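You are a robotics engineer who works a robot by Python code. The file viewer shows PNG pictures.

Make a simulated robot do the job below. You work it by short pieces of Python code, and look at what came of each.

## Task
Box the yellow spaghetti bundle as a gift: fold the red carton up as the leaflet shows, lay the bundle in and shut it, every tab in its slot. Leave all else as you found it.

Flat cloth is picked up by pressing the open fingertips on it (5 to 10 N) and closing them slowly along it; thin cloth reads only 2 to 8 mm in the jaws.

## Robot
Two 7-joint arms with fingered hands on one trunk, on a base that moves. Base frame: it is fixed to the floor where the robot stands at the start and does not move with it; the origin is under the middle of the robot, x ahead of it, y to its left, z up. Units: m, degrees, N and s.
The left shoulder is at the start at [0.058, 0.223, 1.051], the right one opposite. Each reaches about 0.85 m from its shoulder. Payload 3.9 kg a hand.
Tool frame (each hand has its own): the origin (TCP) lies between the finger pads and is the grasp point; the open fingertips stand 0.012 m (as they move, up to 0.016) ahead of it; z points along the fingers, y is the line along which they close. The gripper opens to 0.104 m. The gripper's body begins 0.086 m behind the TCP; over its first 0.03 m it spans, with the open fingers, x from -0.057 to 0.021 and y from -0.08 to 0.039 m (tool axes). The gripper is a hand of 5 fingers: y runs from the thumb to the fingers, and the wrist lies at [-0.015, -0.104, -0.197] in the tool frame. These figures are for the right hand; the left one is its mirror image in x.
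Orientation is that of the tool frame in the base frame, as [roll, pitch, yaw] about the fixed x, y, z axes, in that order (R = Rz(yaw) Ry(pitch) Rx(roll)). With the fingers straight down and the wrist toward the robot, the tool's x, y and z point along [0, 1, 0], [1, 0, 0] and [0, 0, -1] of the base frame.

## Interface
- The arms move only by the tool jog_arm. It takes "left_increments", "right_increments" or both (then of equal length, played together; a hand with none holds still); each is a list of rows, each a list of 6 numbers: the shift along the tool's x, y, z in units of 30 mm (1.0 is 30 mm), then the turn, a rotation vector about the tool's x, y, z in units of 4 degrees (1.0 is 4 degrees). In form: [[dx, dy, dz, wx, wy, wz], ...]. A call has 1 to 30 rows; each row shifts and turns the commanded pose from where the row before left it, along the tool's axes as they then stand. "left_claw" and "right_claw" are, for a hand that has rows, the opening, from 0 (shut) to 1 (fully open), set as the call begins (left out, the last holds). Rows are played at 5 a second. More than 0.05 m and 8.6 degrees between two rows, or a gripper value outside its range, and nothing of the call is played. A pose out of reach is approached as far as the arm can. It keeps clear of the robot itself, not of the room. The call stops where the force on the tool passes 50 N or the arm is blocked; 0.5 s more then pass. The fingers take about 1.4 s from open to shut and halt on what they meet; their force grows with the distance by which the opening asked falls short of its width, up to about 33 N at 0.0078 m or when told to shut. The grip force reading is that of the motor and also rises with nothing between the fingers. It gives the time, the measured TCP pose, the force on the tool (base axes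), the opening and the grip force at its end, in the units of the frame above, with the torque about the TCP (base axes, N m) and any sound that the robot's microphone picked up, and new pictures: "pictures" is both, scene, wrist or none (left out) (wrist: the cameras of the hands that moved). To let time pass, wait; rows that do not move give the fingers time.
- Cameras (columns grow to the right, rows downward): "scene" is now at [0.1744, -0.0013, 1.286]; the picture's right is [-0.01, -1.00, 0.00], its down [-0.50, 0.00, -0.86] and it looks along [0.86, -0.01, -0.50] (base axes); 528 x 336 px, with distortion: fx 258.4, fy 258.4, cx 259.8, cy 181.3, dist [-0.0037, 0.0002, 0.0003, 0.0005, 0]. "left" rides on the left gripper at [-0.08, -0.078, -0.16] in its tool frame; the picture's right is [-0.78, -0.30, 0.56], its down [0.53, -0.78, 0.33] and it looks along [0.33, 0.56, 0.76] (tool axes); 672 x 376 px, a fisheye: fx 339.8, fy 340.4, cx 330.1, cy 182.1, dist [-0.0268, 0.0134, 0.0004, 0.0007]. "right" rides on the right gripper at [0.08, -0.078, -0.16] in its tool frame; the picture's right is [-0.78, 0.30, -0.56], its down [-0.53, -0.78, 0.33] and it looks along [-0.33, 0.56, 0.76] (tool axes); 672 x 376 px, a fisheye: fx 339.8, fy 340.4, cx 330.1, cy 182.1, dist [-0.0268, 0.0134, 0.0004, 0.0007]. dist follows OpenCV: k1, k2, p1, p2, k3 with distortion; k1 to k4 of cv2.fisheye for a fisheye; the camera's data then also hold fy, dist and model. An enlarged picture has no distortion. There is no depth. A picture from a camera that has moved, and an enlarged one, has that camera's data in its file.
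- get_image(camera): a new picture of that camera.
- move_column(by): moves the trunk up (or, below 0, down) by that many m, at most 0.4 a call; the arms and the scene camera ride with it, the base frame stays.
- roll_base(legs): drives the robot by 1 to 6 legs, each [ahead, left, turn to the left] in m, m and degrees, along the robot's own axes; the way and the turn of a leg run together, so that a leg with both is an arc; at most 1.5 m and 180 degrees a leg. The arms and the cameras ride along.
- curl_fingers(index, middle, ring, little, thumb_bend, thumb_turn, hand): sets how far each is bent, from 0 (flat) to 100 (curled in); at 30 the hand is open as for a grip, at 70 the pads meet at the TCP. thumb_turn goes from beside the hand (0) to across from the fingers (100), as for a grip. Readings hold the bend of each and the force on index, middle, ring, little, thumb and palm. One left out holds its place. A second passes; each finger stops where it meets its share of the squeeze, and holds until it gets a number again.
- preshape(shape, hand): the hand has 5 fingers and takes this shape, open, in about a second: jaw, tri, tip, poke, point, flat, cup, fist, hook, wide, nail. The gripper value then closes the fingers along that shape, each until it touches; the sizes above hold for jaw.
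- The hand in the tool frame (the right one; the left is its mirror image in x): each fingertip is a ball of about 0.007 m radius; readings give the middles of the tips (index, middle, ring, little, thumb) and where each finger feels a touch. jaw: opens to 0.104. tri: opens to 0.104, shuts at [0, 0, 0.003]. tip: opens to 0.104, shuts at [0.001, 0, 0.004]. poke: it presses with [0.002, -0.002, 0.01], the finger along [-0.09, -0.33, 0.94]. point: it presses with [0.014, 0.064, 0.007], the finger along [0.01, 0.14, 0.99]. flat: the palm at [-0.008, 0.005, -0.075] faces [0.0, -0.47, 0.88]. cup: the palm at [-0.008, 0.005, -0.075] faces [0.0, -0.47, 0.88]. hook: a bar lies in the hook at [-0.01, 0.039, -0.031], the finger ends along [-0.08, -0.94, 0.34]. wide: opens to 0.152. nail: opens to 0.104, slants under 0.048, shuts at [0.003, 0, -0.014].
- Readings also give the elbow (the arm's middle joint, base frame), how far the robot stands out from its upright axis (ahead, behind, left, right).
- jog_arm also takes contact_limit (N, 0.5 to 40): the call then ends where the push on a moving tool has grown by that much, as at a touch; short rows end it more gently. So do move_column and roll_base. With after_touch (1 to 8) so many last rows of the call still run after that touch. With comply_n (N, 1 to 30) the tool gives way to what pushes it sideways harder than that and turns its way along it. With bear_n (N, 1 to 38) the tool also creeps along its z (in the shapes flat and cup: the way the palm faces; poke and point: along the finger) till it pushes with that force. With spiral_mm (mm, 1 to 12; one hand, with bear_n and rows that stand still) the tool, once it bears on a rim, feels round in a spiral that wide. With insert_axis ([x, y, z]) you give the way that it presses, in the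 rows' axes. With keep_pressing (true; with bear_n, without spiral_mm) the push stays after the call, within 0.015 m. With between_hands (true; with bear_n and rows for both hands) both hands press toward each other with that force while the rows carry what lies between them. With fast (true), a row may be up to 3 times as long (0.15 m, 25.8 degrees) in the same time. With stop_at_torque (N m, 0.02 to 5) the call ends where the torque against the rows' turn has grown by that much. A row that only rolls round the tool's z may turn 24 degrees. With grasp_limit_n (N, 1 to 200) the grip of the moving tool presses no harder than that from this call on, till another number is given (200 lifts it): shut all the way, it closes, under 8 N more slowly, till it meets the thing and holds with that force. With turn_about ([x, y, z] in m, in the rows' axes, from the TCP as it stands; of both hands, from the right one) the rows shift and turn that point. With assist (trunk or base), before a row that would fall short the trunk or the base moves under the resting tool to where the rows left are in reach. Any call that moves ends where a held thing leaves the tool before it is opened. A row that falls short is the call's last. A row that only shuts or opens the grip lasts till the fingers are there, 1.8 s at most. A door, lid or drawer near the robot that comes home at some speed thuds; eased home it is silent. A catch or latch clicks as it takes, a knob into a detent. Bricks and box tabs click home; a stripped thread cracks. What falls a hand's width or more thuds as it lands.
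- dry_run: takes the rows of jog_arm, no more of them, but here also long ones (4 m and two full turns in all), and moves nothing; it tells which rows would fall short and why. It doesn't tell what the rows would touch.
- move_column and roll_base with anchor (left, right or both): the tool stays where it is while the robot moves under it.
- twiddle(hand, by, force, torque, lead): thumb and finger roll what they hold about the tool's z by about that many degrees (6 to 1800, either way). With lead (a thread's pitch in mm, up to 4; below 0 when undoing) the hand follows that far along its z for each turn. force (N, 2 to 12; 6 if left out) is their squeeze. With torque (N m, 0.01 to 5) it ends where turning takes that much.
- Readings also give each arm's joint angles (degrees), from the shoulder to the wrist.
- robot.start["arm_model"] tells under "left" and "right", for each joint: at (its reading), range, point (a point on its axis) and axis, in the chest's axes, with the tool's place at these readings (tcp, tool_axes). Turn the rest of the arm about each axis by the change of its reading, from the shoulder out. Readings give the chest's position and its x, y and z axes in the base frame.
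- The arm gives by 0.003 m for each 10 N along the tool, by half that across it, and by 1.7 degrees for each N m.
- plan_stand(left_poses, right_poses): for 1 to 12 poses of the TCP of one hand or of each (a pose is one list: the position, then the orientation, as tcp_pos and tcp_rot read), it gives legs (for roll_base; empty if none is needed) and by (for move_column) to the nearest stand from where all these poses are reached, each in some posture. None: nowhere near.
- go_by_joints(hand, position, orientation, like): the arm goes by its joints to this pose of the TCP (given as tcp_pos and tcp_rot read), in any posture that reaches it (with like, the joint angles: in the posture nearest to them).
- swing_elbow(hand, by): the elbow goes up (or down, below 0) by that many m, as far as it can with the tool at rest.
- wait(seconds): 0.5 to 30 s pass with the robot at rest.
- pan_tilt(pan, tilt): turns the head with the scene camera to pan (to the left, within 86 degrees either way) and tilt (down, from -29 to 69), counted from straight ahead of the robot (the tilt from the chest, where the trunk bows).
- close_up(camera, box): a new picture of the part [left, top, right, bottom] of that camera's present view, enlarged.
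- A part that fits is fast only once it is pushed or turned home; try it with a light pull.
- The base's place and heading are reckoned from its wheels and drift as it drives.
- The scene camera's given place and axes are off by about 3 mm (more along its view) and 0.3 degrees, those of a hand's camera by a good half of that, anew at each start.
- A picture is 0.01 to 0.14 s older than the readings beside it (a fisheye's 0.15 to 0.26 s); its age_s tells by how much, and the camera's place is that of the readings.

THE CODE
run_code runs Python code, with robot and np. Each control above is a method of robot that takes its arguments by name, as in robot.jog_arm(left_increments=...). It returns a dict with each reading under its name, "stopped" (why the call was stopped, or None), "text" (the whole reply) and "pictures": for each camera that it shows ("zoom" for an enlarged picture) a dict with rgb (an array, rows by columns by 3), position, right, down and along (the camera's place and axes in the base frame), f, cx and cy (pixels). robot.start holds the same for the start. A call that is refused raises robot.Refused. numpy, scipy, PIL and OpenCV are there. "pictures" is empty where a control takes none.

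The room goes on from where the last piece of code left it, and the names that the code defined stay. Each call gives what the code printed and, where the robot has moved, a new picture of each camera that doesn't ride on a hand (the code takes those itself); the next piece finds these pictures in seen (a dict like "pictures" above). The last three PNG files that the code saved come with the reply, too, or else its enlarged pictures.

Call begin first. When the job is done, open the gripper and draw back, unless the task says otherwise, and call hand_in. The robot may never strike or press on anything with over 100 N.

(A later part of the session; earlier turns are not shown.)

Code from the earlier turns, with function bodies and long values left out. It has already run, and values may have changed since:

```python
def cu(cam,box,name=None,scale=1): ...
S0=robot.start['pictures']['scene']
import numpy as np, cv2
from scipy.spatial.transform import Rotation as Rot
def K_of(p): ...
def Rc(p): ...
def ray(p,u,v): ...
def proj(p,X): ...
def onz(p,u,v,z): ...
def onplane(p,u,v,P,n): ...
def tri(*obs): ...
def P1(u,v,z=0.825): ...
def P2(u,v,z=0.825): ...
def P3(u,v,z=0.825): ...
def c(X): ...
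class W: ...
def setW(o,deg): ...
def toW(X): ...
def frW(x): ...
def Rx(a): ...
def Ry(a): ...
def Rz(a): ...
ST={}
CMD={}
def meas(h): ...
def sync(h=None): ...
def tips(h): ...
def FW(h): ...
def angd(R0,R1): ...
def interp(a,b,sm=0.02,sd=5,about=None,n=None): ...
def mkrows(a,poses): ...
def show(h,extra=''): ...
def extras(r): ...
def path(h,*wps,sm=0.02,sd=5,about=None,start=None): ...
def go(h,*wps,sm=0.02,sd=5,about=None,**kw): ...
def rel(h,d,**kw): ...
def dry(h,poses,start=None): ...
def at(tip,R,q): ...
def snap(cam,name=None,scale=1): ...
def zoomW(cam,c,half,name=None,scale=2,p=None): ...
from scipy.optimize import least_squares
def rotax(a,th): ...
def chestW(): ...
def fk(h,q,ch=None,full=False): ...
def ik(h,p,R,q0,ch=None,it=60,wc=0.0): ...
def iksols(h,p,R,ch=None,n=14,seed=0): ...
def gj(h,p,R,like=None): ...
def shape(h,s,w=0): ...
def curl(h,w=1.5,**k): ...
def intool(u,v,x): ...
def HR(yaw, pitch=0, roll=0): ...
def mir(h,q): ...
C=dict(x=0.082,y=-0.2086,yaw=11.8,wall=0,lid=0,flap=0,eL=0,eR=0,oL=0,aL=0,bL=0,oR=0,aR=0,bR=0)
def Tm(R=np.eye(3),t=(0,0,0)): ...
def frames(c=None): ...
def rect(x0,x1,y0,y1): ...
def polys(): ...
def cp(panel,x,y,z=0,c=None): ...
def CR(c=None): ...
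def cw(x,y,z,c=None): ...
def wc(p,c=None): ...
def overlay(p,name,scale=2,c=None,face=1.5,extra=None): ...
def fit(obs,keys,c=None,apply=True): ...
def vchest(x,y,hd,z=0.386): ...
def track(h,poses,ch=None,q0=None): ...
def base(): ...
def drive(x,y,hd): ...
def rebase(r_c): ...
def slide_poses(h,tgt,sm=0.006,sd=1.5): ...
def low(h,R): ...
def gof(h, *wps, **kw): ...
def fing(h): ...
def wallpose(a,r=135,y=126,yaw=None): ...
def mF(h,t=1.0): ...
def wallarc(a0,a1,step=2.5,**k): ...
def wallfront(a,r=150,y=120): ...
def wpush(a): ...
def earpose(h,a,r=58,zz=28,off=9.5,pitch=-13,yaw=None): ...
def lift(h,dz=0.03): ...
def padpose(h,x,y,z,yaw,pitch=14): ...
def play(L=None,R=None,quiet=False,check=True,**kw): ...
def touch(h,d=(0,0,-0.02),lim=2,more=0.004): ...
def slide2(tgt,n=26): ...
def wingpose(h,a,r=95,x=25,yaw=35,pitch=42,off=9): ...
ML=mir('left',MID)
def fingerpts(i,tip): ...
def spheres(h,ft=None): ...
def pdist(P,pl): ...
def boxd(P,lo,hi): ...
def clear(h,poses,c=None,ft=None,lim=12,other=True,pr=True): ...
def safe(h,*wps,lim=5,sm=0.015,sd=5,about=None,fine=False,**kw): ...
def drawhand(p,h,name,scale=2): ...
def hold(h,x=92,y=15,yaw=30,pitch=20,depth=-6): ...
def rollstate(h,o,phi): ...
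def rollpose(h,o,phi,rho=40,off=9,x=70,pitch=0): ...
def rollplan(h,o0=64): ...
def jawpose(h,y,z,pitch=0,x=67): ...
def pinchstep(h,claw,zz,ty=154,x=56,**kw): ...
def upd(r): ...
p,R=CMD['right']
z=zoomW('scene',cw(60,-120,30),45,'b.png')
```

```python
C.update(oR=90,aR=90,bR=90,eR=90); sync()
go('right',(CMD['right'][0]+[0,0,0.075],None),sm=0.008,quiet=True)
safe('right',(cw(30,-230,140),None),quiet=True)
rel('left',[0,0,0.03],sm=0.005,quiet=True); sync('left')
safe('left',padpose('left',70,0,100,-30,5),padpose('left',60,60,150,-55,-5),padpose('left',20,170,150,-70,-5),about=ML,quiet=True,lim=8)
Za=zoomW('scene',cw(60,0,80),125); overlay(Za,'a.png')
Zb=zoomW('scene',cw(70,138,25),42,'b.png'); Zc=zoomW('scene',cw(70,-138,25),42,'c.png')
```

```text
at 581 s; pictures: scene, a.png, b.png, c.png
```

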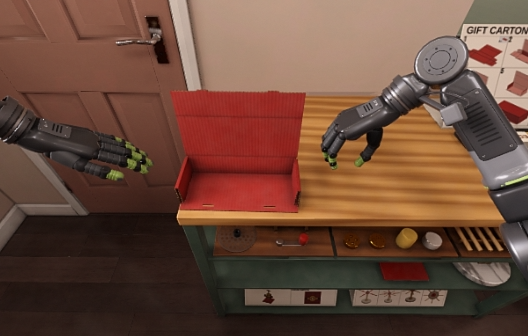

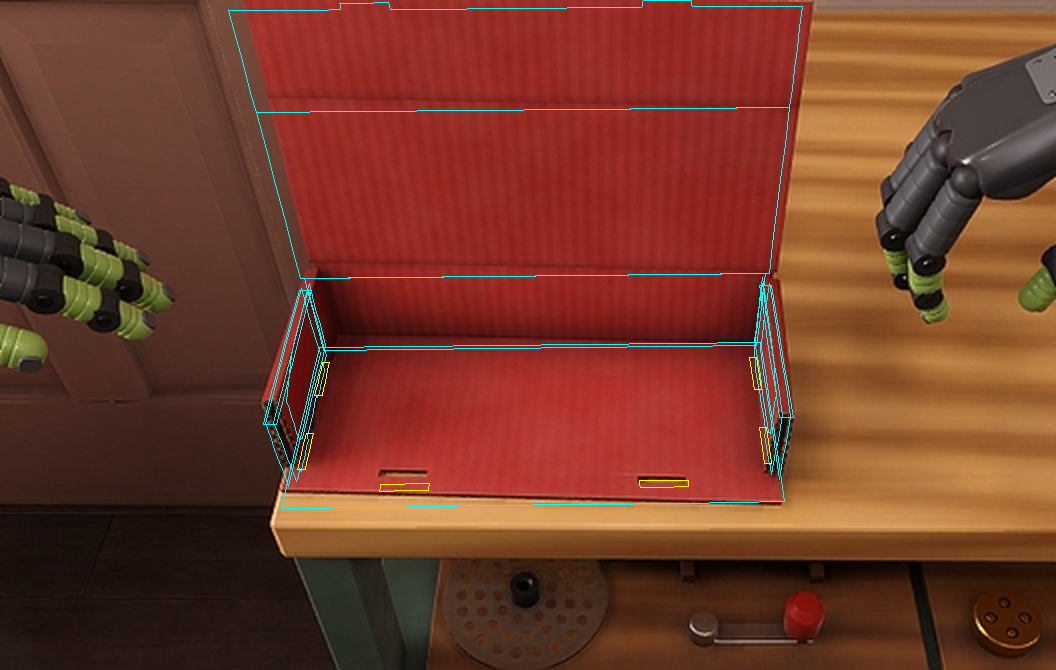

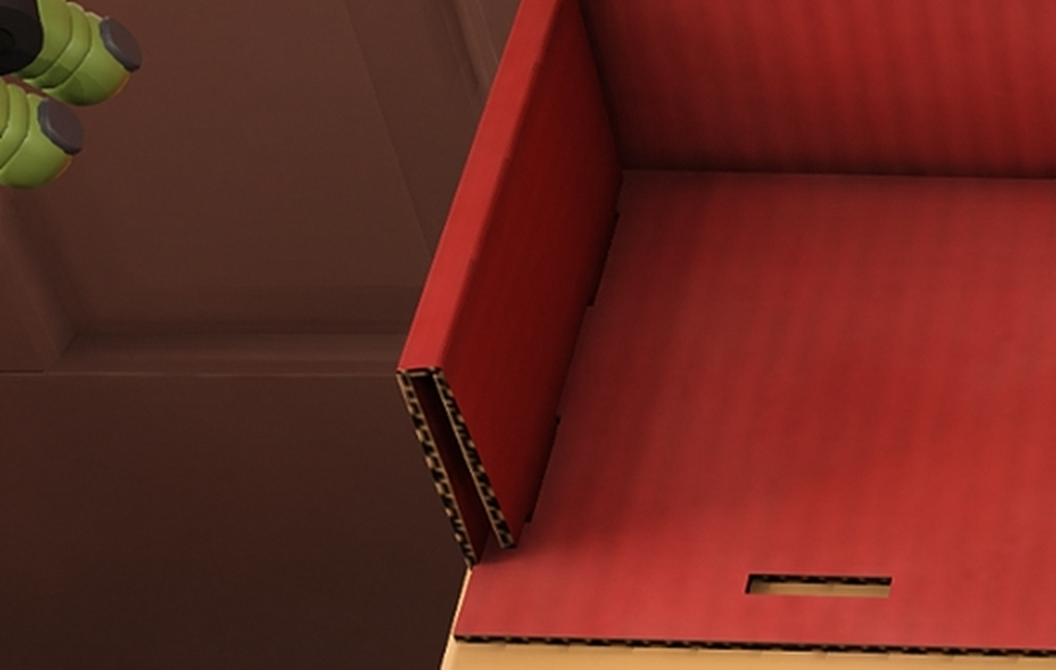

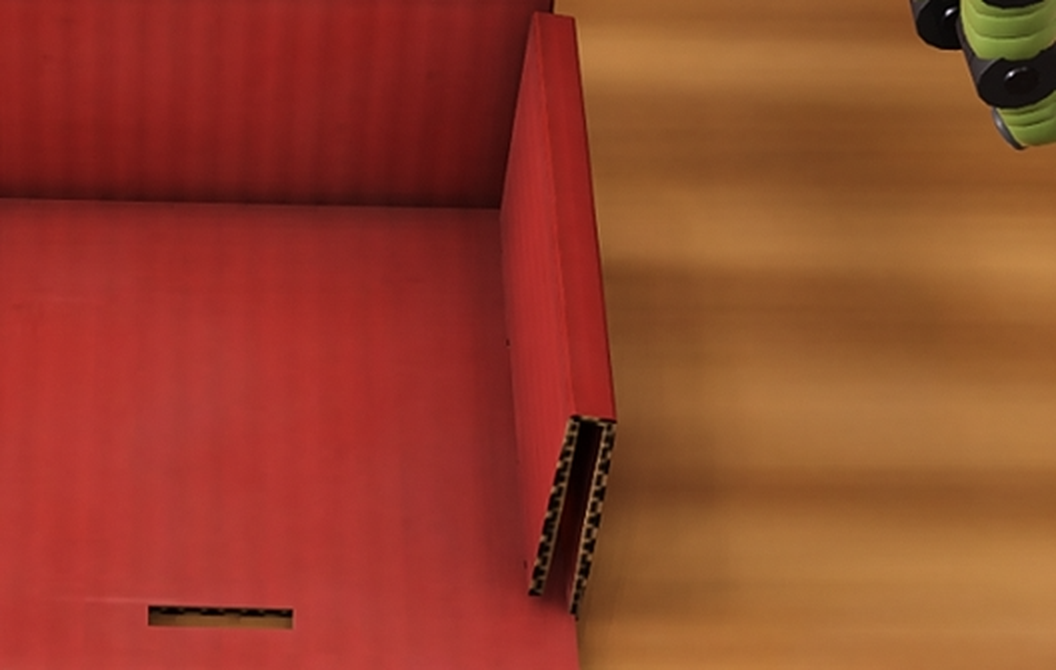

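```python
fit([(Za,2,'base',(0,143.2,1.5),(281,490)),(Za,2,'base',(0,-143.2,1.5),(782,501)),(Za,2,'base',(14,75,1.5),(403,473)),(Za,2,'base',(14,-75,1.5),(662,480)),(Za,2,'flap',(0,142.7,1.5),(268,96)),(Za,2,'flap',(0,-142.7,1.5),(799,104))],['x','y','yaw','wall'])
Wsave=(W.o.copy(),W.deg)
X=onz(S0,249,193,0.86); print('bundle approx',toW(X))
shape('left','jaw',0.5)
safe('left',([-0.04,0.08,0.16],HR(-60,0)),quiet=True)
safe('right',([0.02,-0.42,0.22],HR(30,0)),quiet=True)
clear('left',[meas('left')],lim=200)
drive(-0.42,-0.72,0)
r=upd(robot.pan_tilt(pan=-20,tilt=35))
```

```text
{'x': 0.0236, 'y': -0.1419, 'yaw': -1.8, 'wall': 86.7} res [ 1.4  0.3 -1.4  0.5  1.3  0.6 -0.7 -0.7  1.9  0.5 -2.5  0.9]
bundle approx [ 0.2668 -0.9826  0.0402]
clear left 1 ['oL/middletip:105@0', 'aL/middletip:105@0', 'oL/ringtip:106@0', 'aL/ringtip:106@0', 'bL/middletip:108@0', 'bL/ringtip:109@0', 'oL/indextip:113@0', 'aL/indextip:113@0', 'bL/indextip:115@0', 'oL/middle:119@0', 'aL/middle:119@0', 'bL/middle:121@0', 'oL/ring:123@0', 'aL/ring:123@0']
base [-0.422 -0.722  0.454] None  [0.556, 0.4, 0.581, 0.546]
at 592 s; pictures: scene
```

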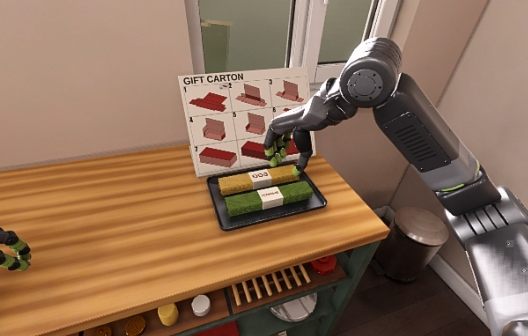

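```python
gof('right',([0.06,-1.08,0.20],HR(10,0)),right_claw=0.8)
Za=zoomW('scene',[0.26,-0.98,0.03],70,'a.png',2)
Wr=snap('right','b.png',1.5)
```

```text
R p=[   59.7 -1080.5   200.4] err=[-0.3 -0.5  0.4]/0.5 F=[0.1 0.4 0.6] ff=[0.0, 0.0, 0.0, 0.1, 0.0, 0.0] gap=85.1 q=[59, 68, -26, 110, 73, -88, 21]
at 594 s; pictures: scene, a.png, b.png
```

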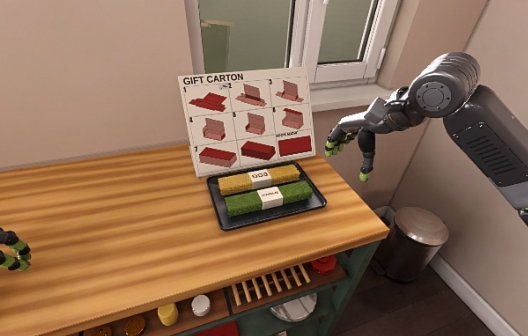

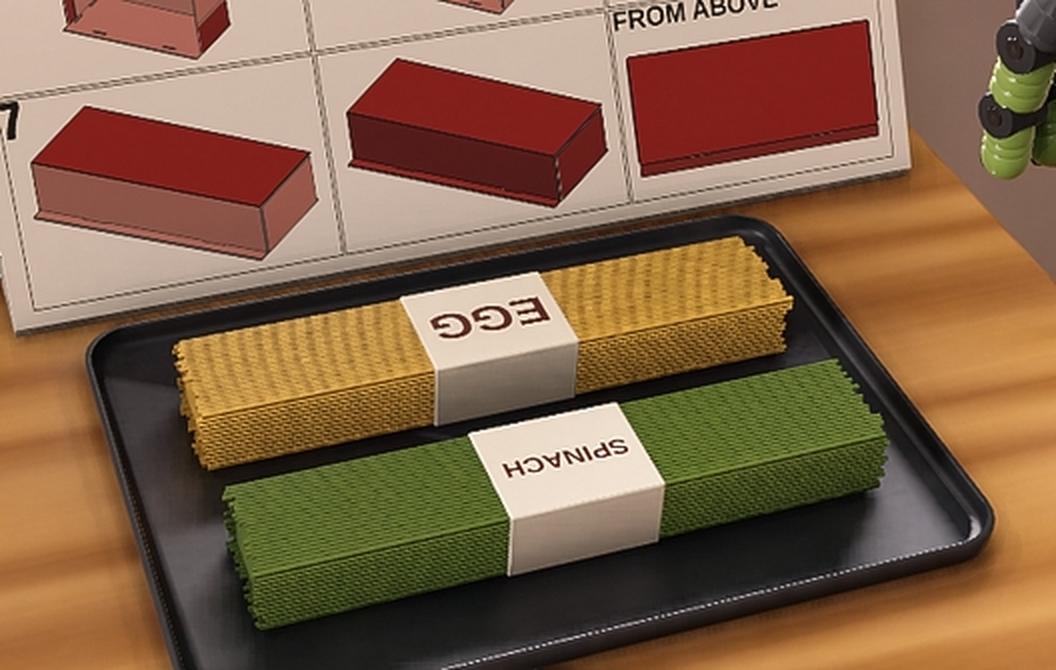

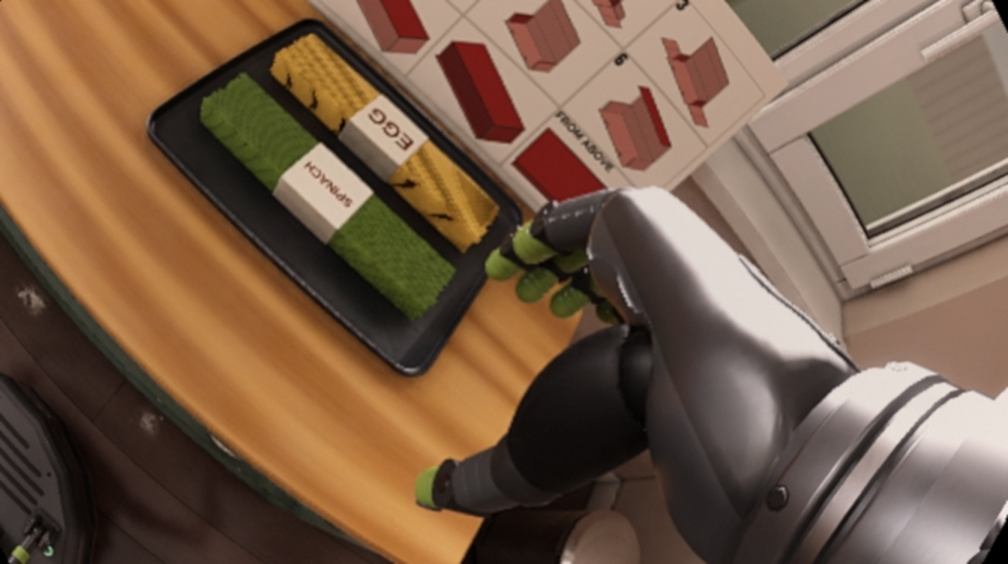

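```python
Wz=zoomW('right',[0.25,-0.98,0.03],110,'a.png',1.5,p=Wr)
def px(u,v,s): return (u+.5)/s-.5,(v+.5)/s-.5
def T2(a,b,pa=None,sa=2,pb=None,sb=1.5):
    X,e=tri((pa or Za,*px(*a,sa)),(pb or Wr,*px(*b,sb))); return np.round(toW(X)*1000,1),np.round(e*1000,1)
print('Y back left',T2((400,297),(382,95)))
print('Y back right',T2((537,271),(428,138)))
print('Y front right',T2((578,340),(395,165)))
print('G back right',T2((617,403),(372,193)))
print('G back left',T2((468,434),(320,143)))
print('G front right',T2((664,483),(337,229)))
print('G front right low',T2((660,540),(326,243)))
```

```text
Y back left (array([ 291.9, -936.1,   35.5]), array([0.6, 0.6]))
Y back right (array([ 289.1, -994.2,   37.8]), array([0.5, 0.5]))
Y front right (array([ 236.3, -991.3,   42.9]), array([0.7, 0.7]))
G back right (array([ 203. , -994. ,   37.9]), array([0.1, 0.1]))
G back left (array([ 205.8, -935.3,   35.7]), array([0.1, 0.1]))
G front right (array([ 158.1, -993.8,   37. ]), array([0.1, 0.1]))
G front right low (array([ 157.3, -993.8,    9.6]), array([1.1, 1.1]))
at 594 s; pictures: a.png
```

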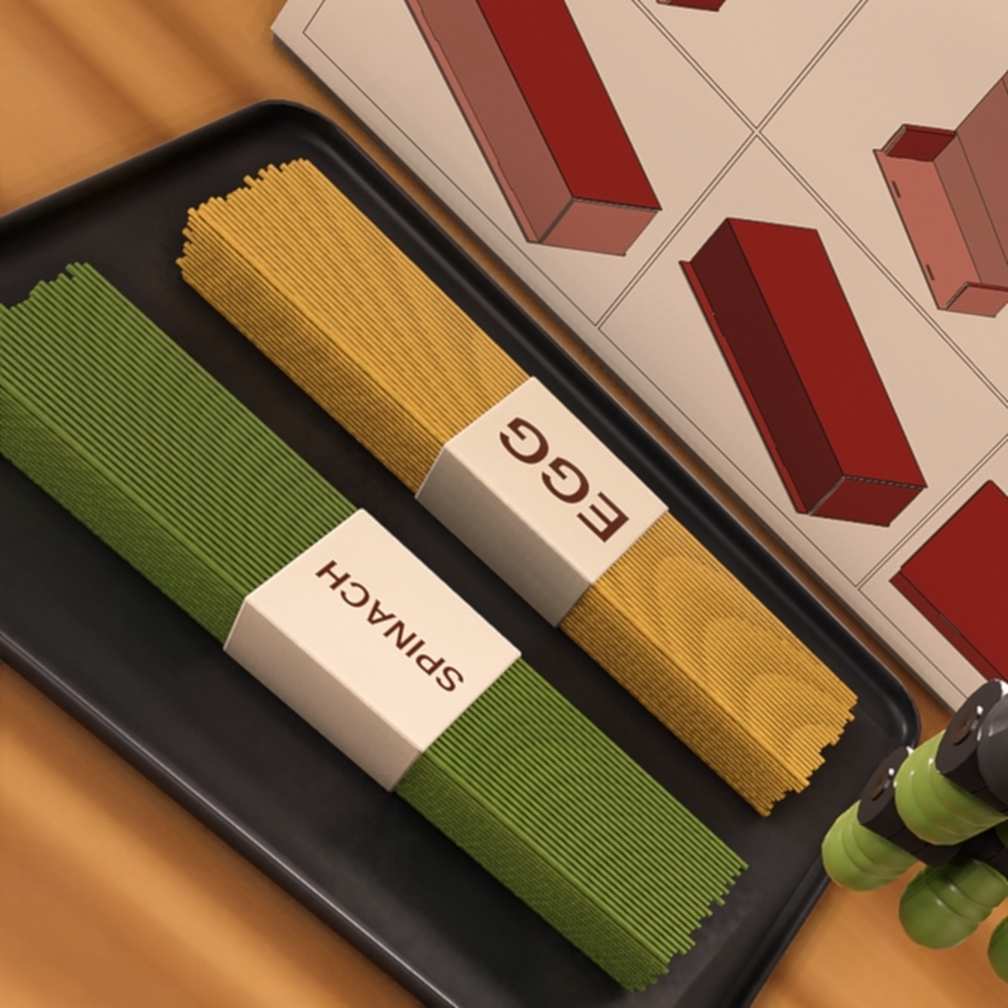

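```python
for n,a,b in [('BL',(400,297),(533,377)),('BR',(537,271),(668,509)),('FR',(578,340),(591,584)),('FL',(436,368),(444,446)),('FLlow',(435,426),(416,494)),('FRlow',(575,395),(557,627)),('leafL',(16,331),(272,32)),('GBL',(468,434),(361,509)),('GBR',(617,403),(521,655))]:
    print(n,T2(a,b,pb=Wz,sb=1.5))
for n,(u,v,zz) in dict(endLb=(176,342,.036),endLf=(200,413,.036),endRb=(742,238,.036),endRf=(790,300,.036),rim1=(115,329,.018),rim2=(735,217,.018),leafR=(910,170,.004),leafL=(16,331,.004)).items():
    print(n,np.round(toW(onz(Za,*px(u,v,2),W.o[2]+zz))*1000))
sc=snap('scene'); print('leaf top',tri((sc,178,75),(S0,227.5,96.5))[0],toW(tri((sc,178,75),(S0,227.5,96.5))[0]))
```

```text
BL (array([ 292.5, -936.3,   35. ]), array([0.6, 0.6]))
BR (array([ 291.4, -995.2,   35.8]), array([0.6, 0.6]))
FR (array([ 244.2, -994.7,   36. ]), array([0.5, 0.5]))
FL (array([ 245.2, -936.1,   35.3]), array([0.8, 0.8]))
FLlow (array([ 246.2, -935.8,    5.8]), array([0.4, 0.4]))
FRlow (array([ 244.6, -995.2,    7.4]), array([0.1, 0.1]))
leafL (array([ 355.6, -788.5,    3.9]), array([1., 1.]))
GBL (array([ 206.9, -935.8,   34.5]), array([0.3, 0.3]))
GBR (array([ 205.4, -995.1,   35.7]), array([0., 0.]))
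endLb [ 291. -844.   36.]
endLf [ 247. -843.   36.]
endRb [  288. -1086.    36.]
endRf [  243. -1087.    36.]
rim1 [ 329. -826.   18.]
rim2 [  325. -1103.    18.]
leafR [  353. -1209.     4.]
leafL [ 357. -788.    4.]
leaf top [1.1544 0.1043 1.0792] [ 0.5341 -0.7917  0.2594]
at 594 s; pictures: none, as the robot has not moved
```

```python
Rg=HR(-0.9,0); G=np.array([0.268,-0.962,0.022])
gof('right',([0.2,-0.97,0.15],Rg),(G+[0,0,0.06],Rg),right_claw=0.63)
print(np.round(tips('right')*1000))
Za=zoomW('scene',[0.26,-0.97,0.05],50,'a.png',1.6)
Wz=zoomW('right',G,130,'b.png',1.2)
```

```text
R p=[ 267.3 -961.2   82.5] err=[-0.7  0.8  0.5]/0.2 F=[-0.   0.1  0.6] ff=[0.1, 0.0, 0.0, 0.0, 0.0, 0.0] gap=66.6 q=[71, 29, -45, 69, 41, -76, 26] 
[[  306.  -956.    79.]
 [  307.  -972.    78.]
 [  308.  -990.    83.]
 [  308. -1006.    94.]
 [  227.  -961.    80.]]
at 598 s; pictures: scene, a.png, b.png
```

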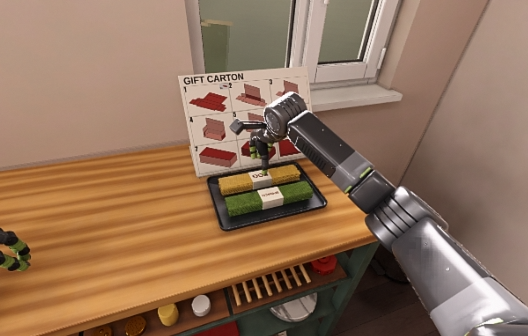

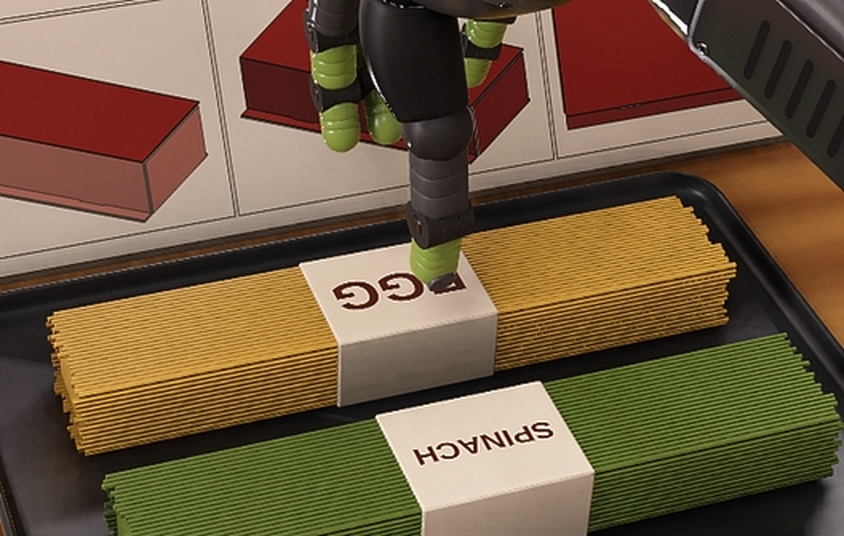

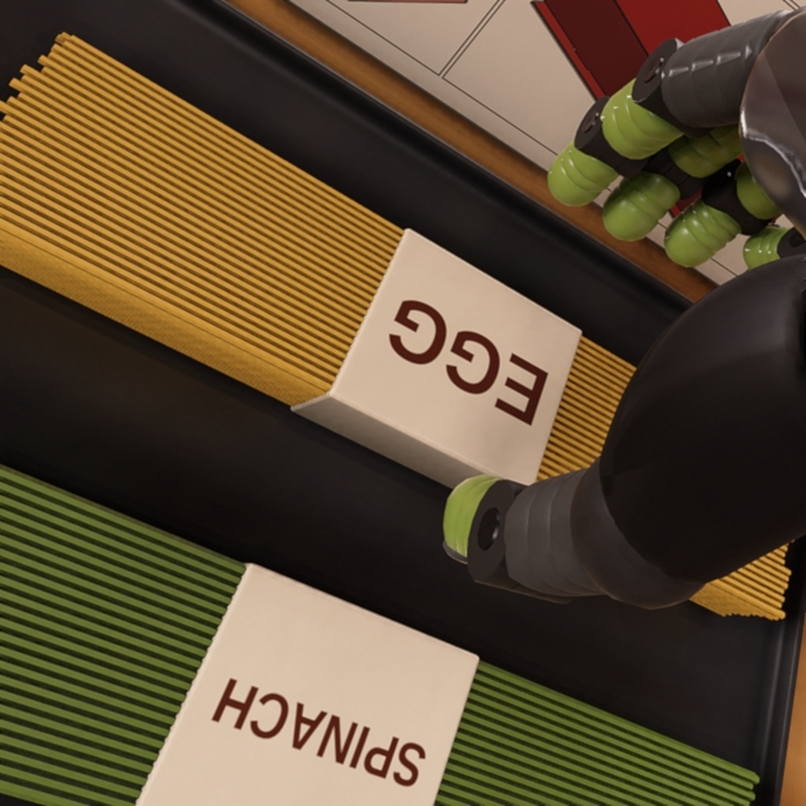

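```python
pts=[toW(onz(Wz,*px(u,v,1.2),W.o[2]+0.0355)) for u,v in ((408,229),(581,331),(331,393),(248,563))]; print(np.round(np.array(pts)*1000,1))
G[0]=(pts[0][0]+pts[2][0])/2-0.0004; G[1]=(pts[0][1]+pts[1][1])/2+0.003; print(G)
gof('right',(G+[0,0,0.035],Rg))
r=go('right',(G,Rg),sm=0.004,contact_limit=3)
if not r['stopped']:
    r=play(R=[CMD['right']]*8,right_claw=0.0,grasp_limit_n=16); print(ST['right_gripper_force'])
Za=zoomW('scene',[0.26,-0.97,0.05],50,'a.png',1.6)
```

```text
[[ 292.  -934.3   35.5]
 [ 291.7 -992.3   35.5]
 [ 245.7 -934.1   35.5]
 [ 207.1 -933.3   35.5]]
[ 0.2684 -0.9603  0.022 ]
R p=[ 266.3 -959.9   57.3] err=[-2.1  0.4  0.3]/0.6 F=[ 0.4  1.3 -0.3] ff=[0.0, 0.0, 0.1, 0.0, 0.1, 0.0] gap=66.6 q=[69, 29, -47, 68, 41, -73, 27] 
R p=[ 266.4 -959.4   23.9] err=[-2.   0.9  1.9]/0.5 F=[ 0.3 -1.3  0.9] ff=[0.0, 0.0, 0.0, 0.0, 0.0, 0.0] gap=66.6 q=[66, 29, -48, 67, 39, -69, 27] 
R p=[ 266.4 -959.6   23.8] err=[-2.   0.6  1.8]/0.4 F=[ 1.  -0.8 -0.1] ff=[7.7, 4.1, 1.8, 1.1, 14.5, 0.1] gap=42.5 q=[66, 29, -48, 67, 39, -69, 27] 
16.5
at 605 s; pictures: scene, a.png
```

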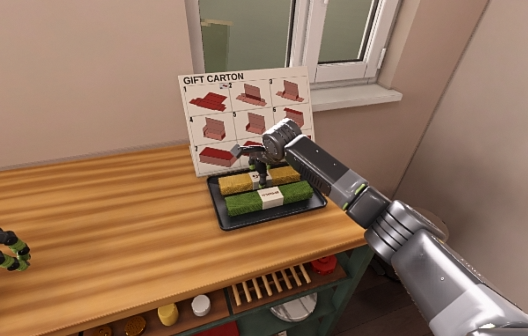

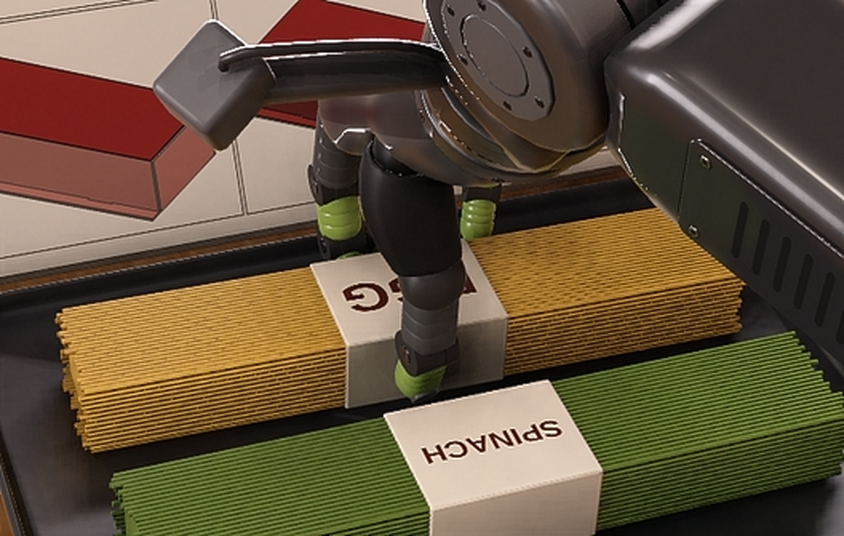

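```python
r=rel('right',[0,0,0.02],sm=0.004); print(mF('right'),ST['right_torque'])
Za=zoomW('scene',[0.26,-0.97,0.06],55,'a.png',1.4)
if not r['stopped'] and ST['right_finger_gap']>0.035:
    rel('right',[0,0,0.07],sm=0.007); print(mF('right'))
    Zb=zoomW('scene',[0.26,-0.97,0.10],65,'b.png',1.4)
```

```text
R p=[ 267.4 -959.7   42.1] err=[-1.   0.6  0.1]/0.5 F=[-0.3 -0.7 -3.6] ff=[8.2, 4.1, 2.1, 0.0, 14.4, 0.0] gap=42.4 q=[68, 29, -47, 68, 40, -71, 27] 
[-0.01  0.01 -3.25] [-0.02, 0.0, 0.0]
R p=[ 267.3 -960.   112.5] err=[-1.2  0.3  0.5]/0.4 F=[ 0.4 -0.9 -2.8] ff=[8.2, 4.4, 2.5, 0.0, 15.2, 0.1] gap=42.4 q=[74, 29, -45, 69, 42, -79, 25] 
[ 0.17 -0.22 -3.59]
at 611 s; pictures: scene, a.png, b.png
```

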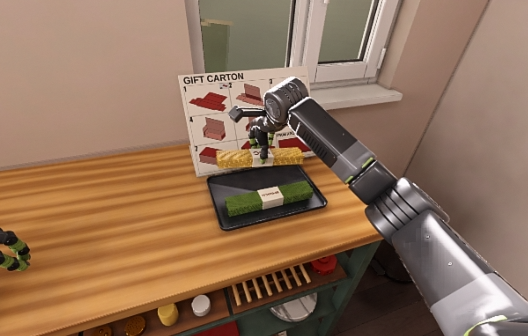

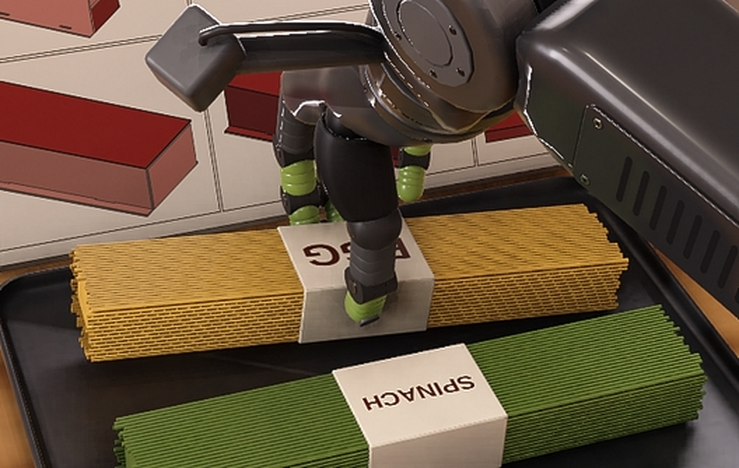

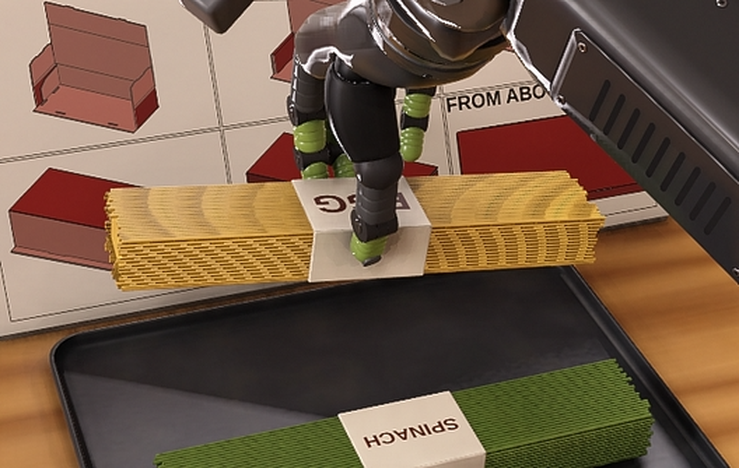

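```python
Wa=zoomW('right',meas('right')[0]+[0,0.05,0],140,'a.png',1.0)
upd(robot.wait(seconds=6))
Wb=zoomW('right',meas('right')[0]+[0,0.05,0],140,'b.png',1.0)
Zc=zoomW('scene',[0.26,-0.97,0.10],65,'c.png',1.4); show('right')
```

```text
R p=[ 267.3 -960.   112.1] err=[-1.1  0.2  0.1]/0.4 F=[ 0.2 -0.5 -2. ] ff=[8.2, 4.1, 2.4, 0.0, 14.7, 0.0] gap=42.8 q=[74, 29, -45, 69, 42, -79, 25]
at 617 s; pictures: scene, a.png, b.png, c.png
```

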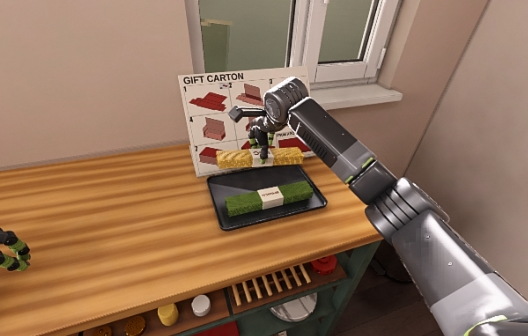

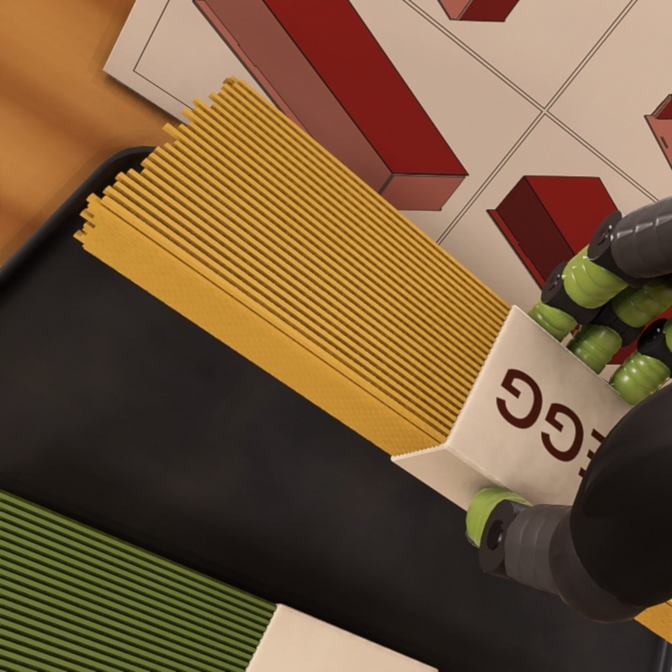

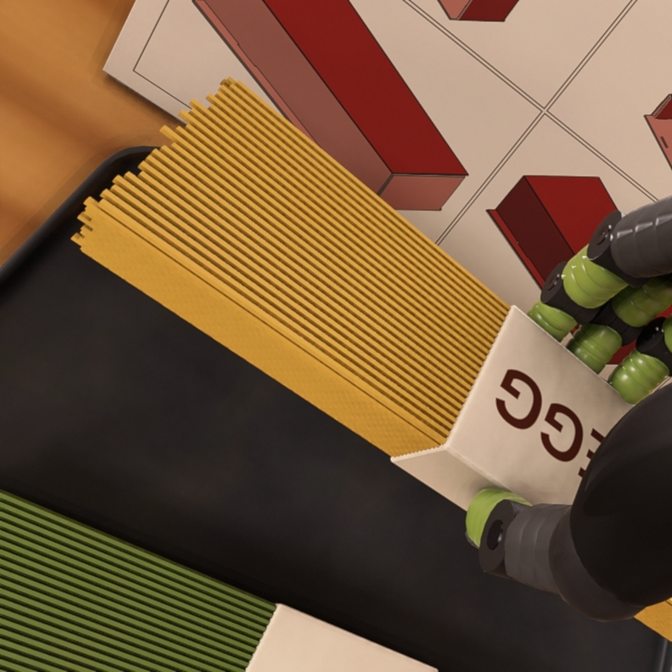

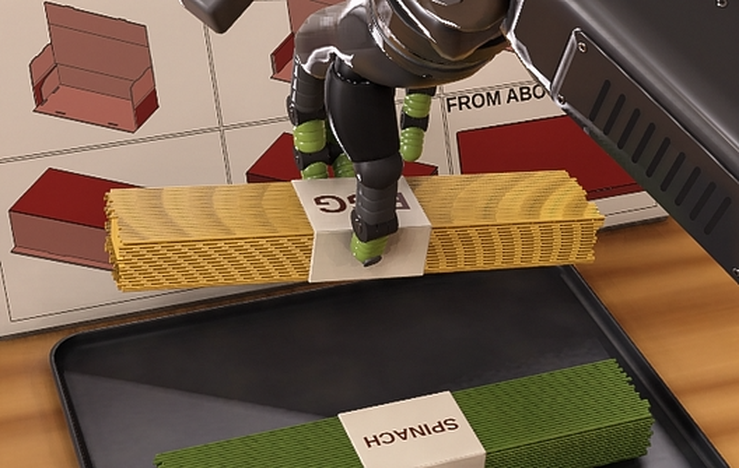

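```python
def fitbox(obs,x0):
    def res(v):
        R=Rot.from_rotvec(v[3:]).as_matrix(); out=[]
        for p,s,q,uv in obs: out+=list(((proj(p,frW(v[:3]+R@np.array(q)/1000))[0]+.5)*s-.5-uv)/s*500/p['f'])
        return out
    r=least_squares(res,x0); print(np.round(r.x[:3]*1000,1),np.round(np.degrees(r.x[3:]),1),np.round(r.fun,1)); return r.x[:3],Rot.from_rotvec(r.x[3:]).as_matrix()
a,b,c_,e=23.4,29.4,15,122
obs=[(Zc,1.4,(a,b,c_),(292,181)),(Zc,1.4,(-a,b,c_),(314,231)),(Zc,1.4,(-a,b,-c_),(309,282)),(Zc,1.4,(-a,-b,c_),(431,226)),(Zc,1.4,(-a,-b,-c_),(423,274)),(Zc,1.4,(-22,e,-14),(118,290)),(Zc,1.4,(-22,-e,14),(603,218)),(Zc,1.4,(22,-e,14),(567,171)),
 (Wb,1,(a,b,c_),(513,306)),(Wb,1,(-a,b,c_),(445,445)),(Wb,1,(-a,b,-c_),(391,459)),(Wb,1,(22,e,14),(232,78)),(Wb,1,(-22,e,-14),(78,240))]
pb,Rb=fitbox(obs,np.r_[0.267,-0.966,0.11,0.08,0,0])
p,R=meas('right'); Bp=R.T@(pb-p); BR=R.T@Rb; print(Bp*1000)
def bpose(pw,Rw): Rt=Rw@BR.T; return (np.array(pw)-Rt@Bp,Rt)
go('right',bpose([0.12,-1.07,0.115],np.eye(3)),sm=0.012,sd=2)
pl,Rl=meas('left'); clear('left',[(pl+[-0.01,dy,0],Rl) for dy in np.arange(0,0.62,0.02)],lim=60,other=False)
r=upd(robot.pan_tilt(pan=0,tilt=42))
```

```text
[ 267.4 -966.4   99.1] [ 4.3  1.9 -4.8] [ 0.6  1.3  0.6  1.   0.7  1.3  0.4  0.3  0.5  1.3  1.3  2.   0.3 -0.5  1.6  0.7  0.9 -0.9  0.4 -1.1 -1.   1.2 -0.6 -2.3  0.7  1. ]
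[-6.3215  0.1775 13.0513]
R p=[  117.2 -1063.3   128.1] err=[-1.7 -0.6  0.6]/0.4 F=[-0.6  0.2 -2.9] ff=[8.1, 4.0, 2.3, 0.1, 14.7, 0.0] gap=43.1 q=[58, 59, -36, 106, 55, -82, 26] 
clear left 31 []
at 622 s; pictures: scene
```

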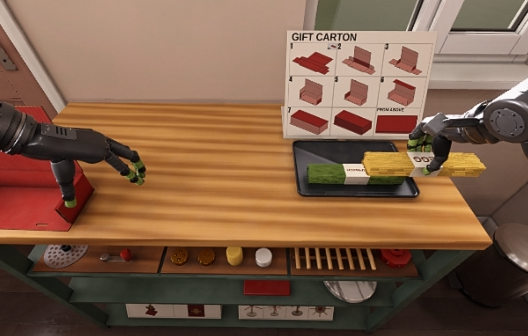

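```python
print(ST['right_touch'],ST['right_fingertips'])
Wc=cu('right',[int(round(x)) for x in (lambda u,v:(u-140,v-140*376/672,u+140,v+140*376/672))(*proj(snap('right'),frW(meas('right')[0]+meas('right')[1]@[0.05,0,0]))[0])],'a.png',1.0)
p,R=meas('right'); pb=p+R@Bp; Rb=R@BR
print([proj(Wc,frW(pb+Rb@np.array(q)/1000))[0].round() for q in ((a,b,c_),(-a,b,c_),(-a,b,-c_),(22,e,14))])
Zc=zoomW('scene',pb,65,'c.png',1.4)
```

```text
[[0.0074, 0.0273, 0.004], [-0.0092, 0.0256, 0.0045], [-0.0276, 0.0254, 0.0006], None, [0.0004, -0.0198, 0.0034]] [[0.0067, 0.0319, 0.0043], [-0.0107, 0.0311, 0.0039], [-0.0278, 0.0304, 0.0], [-0.0412, 0.0283, -0.012], [-0.0006, -0.0259, 0.0028]]
[array([516., 306.]), array([446., 444.]), array([391., 462.]), array([233.,  77.])]
at 622 s; pictures: a.png, c.png
```

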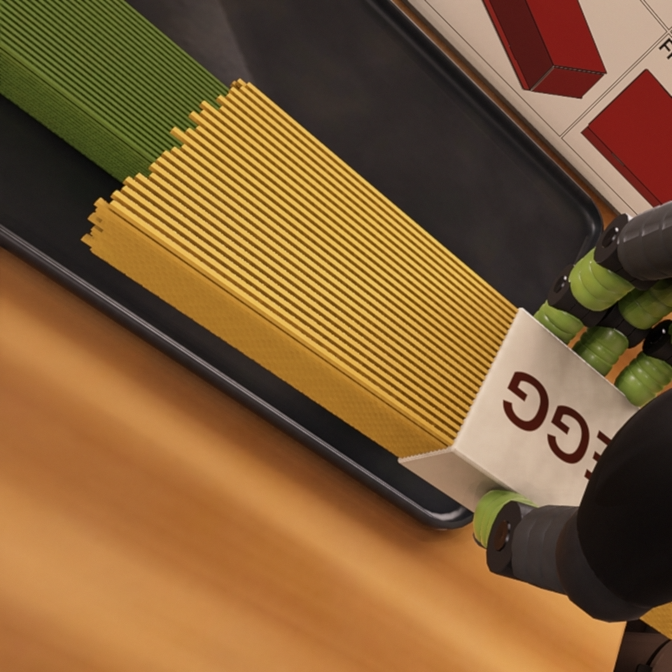

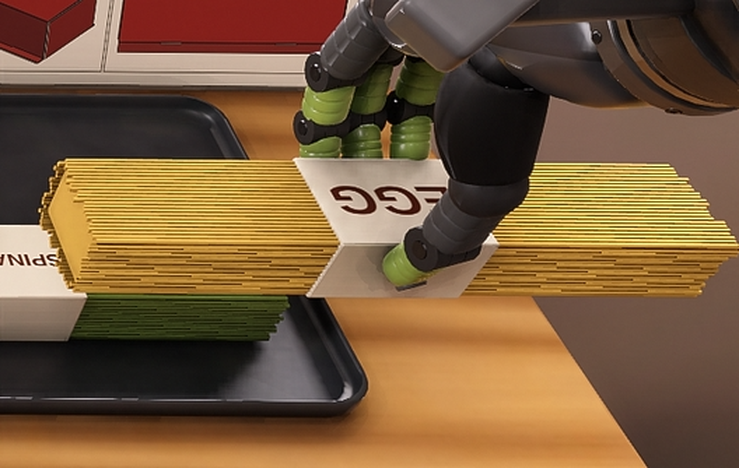

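```python
play(R=[CMD['right']]*3,right_claw=0.0,grasp_limit_n=21)
drive(-0.44,-0.14,0); show('right'); show('left')
Za=zoomW('scene',cw(60,-60,80),170); overlay(Za,'a.png')
```

```text
R p=[  117.4 -1062.5   127.1] err=[-1.5  0.2 -0.4]/0.4 F=[-0.3  0.2 -2.5] ff=[10.3, 5.6, 2.8, 0.1, 18.7, 0.0] gap=41.7 q=[58, 59, -36, 107, 54, -82, 26] 
base [-0.441 -0.131  0.154] None  [0.599, 0.4, 0.581, 0.578]
R p=[  96.5 -478.6  128.1] err=[0. 0. 0.]/0.0 F=[ 0.  -0.1 -4. ] ff=[10.8, 5.7, 3.5, 0.0, 20.1, 0.0] gap=41.7 q=[58, 59, -36, 106, 55, -82, 26] 
L p=[-14.9 142.8 159.3] err=[0. 0. 0.]/0.0 F=[ 0.6  0.7 -0.1] ff=[0.0, 0.0, 0.1, 0.0, 0.0, 0.1] gap=103.0 q=[48, 59, -17, 113, 93, -90, -20]
at 627 s; pictures: scene, a.png
```

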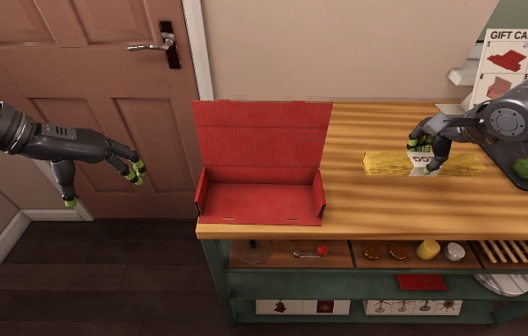

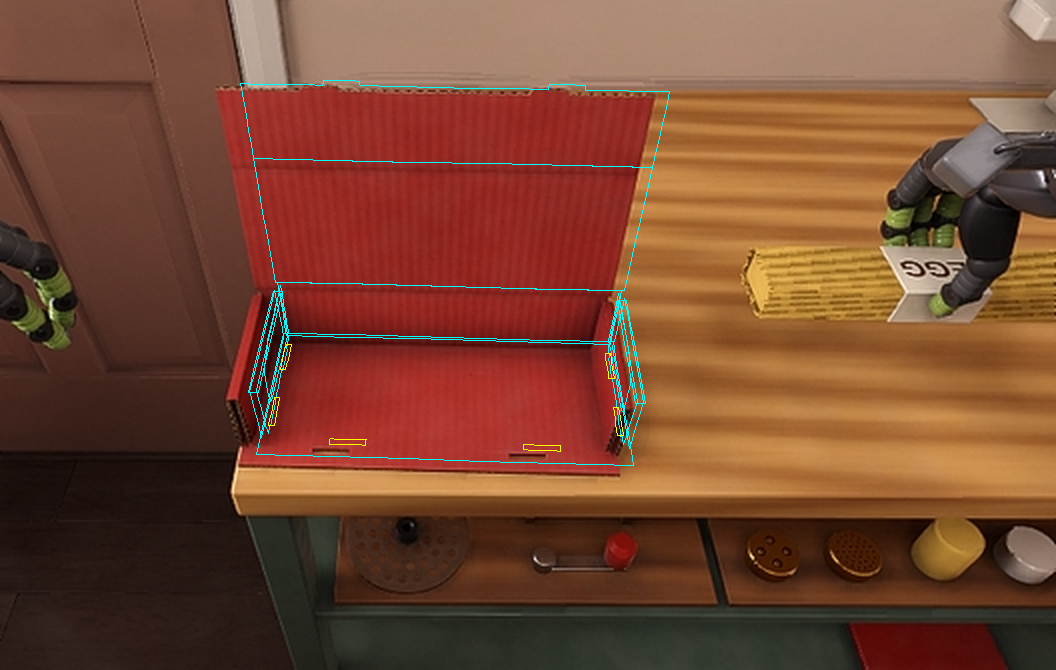

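```python
r=fit([(Za,2,'base',(0,143.2,1.5),(237,463)),(Za,2,'base',(0,-143.2,1.5),(620,473)),(Za,2,'base',(14,75,1.5),(331,451)),(Za,2,'base',(14,-75,1.5),(527,456)),(Za,2,'flap',(57.5,142.7,1.5),(216,90)),(Za,2,'flap',(57.5,-142.7,1.5),(656,98))],['x','y','yaw'],apply=False); rebase(r.x)
RC=Rz(C['yaw'])
safe('right',bpose(cw(62,-300,115),RC),bpose(cw(62,0,115),RC),bpose(cw(62,0,90),RC),sm=0.012,sd=2,lim=8,fine=True,quiet=True); show('right')
Za=zoomW('scene',cw(60,0,50),95); p,R=meas('right'); pb=p+R@Bp; Rb=R@BR
overlay(Za,'a.png',extra=[pb+Rb@np.array([x,y,z_])/1000 for x in(-22,22) for y in(-122,122) for z_ in(-14,14)])
Wz=zoomW('right',cw(60,100,40),150,'b.png',1.2)
```

```text
{'x': 0.0154, 'y': -0.1297, 'yaw': -1.6} res [ 1.9  0.8 -1.   1.2 -0.2 -0.1 -0.2  0.2  3.3  0.4 -3.6 -0.2]
R p=[  84.4 -135.4  103.9] err=[-0.3  1.2  1.4]/0.1 F=[ 0.6 -0.3 -3.4] ff=[10.3, 6.0, 3.6, 0.0, 20.0, 0.0] gap=41.1 q=[76, 13, -68, 101, 35, -102, 67]
at 635 s; pictures: scene, a.png, b.png
```

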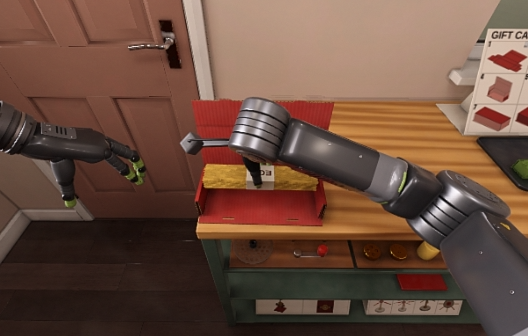

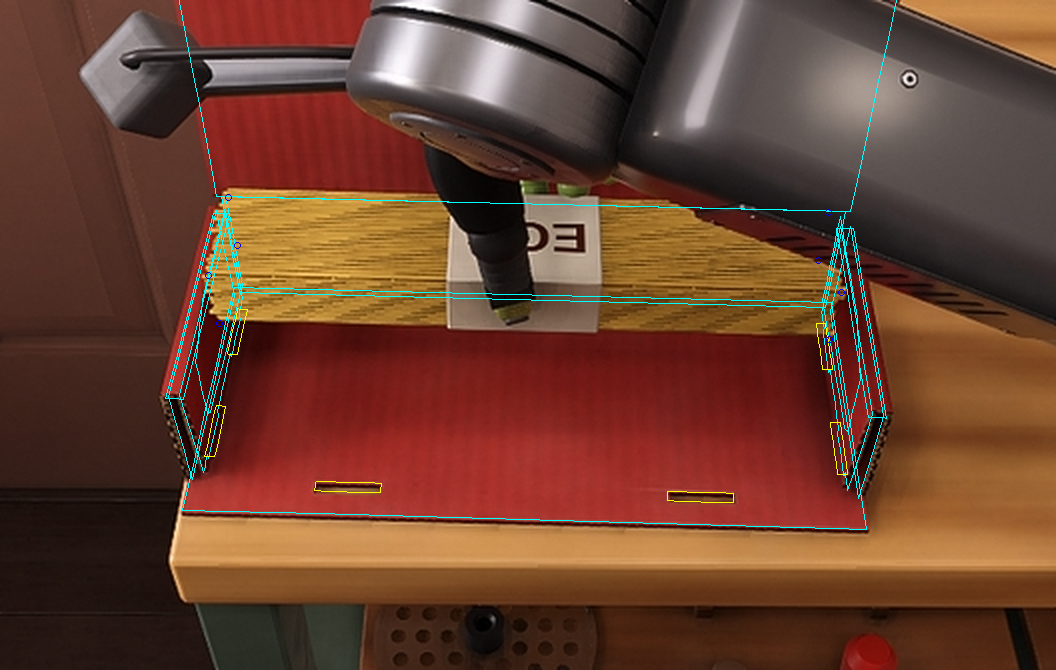

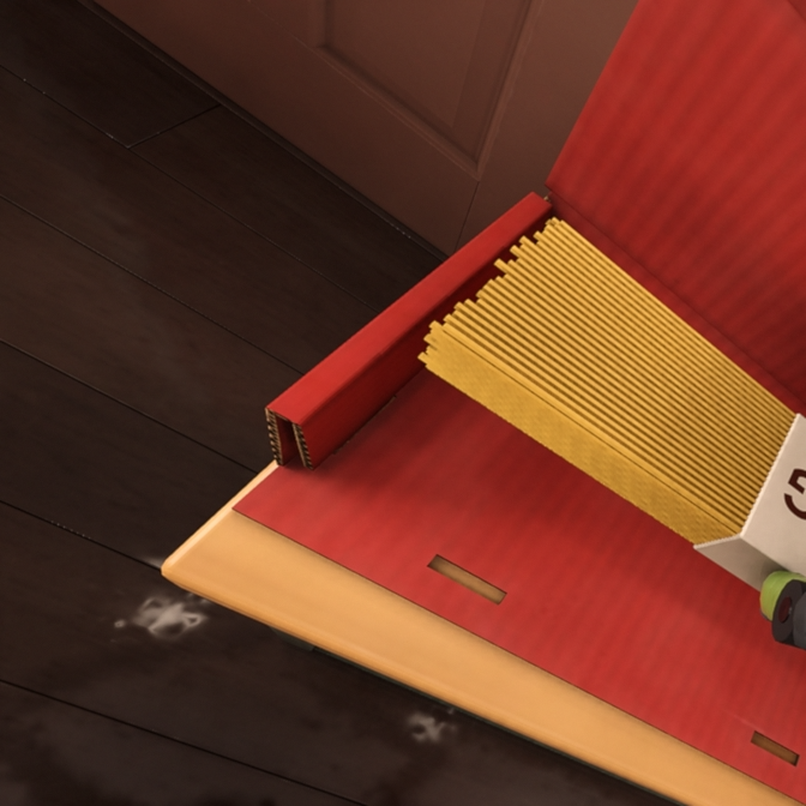

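```python
r=go('right',bpose(cw(66,-2,82),RC),bpose(cw(66,-2,40),RC),sm=0.004,contact_limit=2.5); print(mF('right'))
Za=zoomW('scene',cw(60,0,30),85); overlay(Za,'a.png')
if not r['stopped']:
    r=go('right',bpose(cw(66,-2,8),RC),sm=0.002,contact_limit=3.5); print(mF('right'),ST['right_torque'])
    p,R=meas('right'); print(wc(p+R@Bp))
    Zb=zoomW('scene',cw(60,0,30),85,'b.png')
```

```text
R p=[  88.6 -136.3   52.7] err=[-0.   2.4  0.2]/0.5 F=[-1.5 -0.  -3.2] ff=[10.8, 5.5, 3.4, 0.1, 19.5, 0.1] gap=41.1 q=[72, 14, -71, 100, 30, -97, 67] 
[-0.   -0.19 -3.21]
R p=[  89.6 -137.6   29.8] err=[0. 0. 0.]/0.0 F=[-0.6  0.7 -1.6] ff=[11.4, 5.4, 3.0, 0.0, 19.5, 0.0] gap=41.0 q=[70, 14, -74, 99, 28, -95, 68] stopped in row 14 (right hand): the force on the tool changed by as much as was asked; the commanded pose now 
[ 0.28  0.66 -1.88] [-0.05, 0.06, -0.03]
[66.929  -1.0493 17.4141]
at 644 s; pictures: scene, a.png, b.png
```

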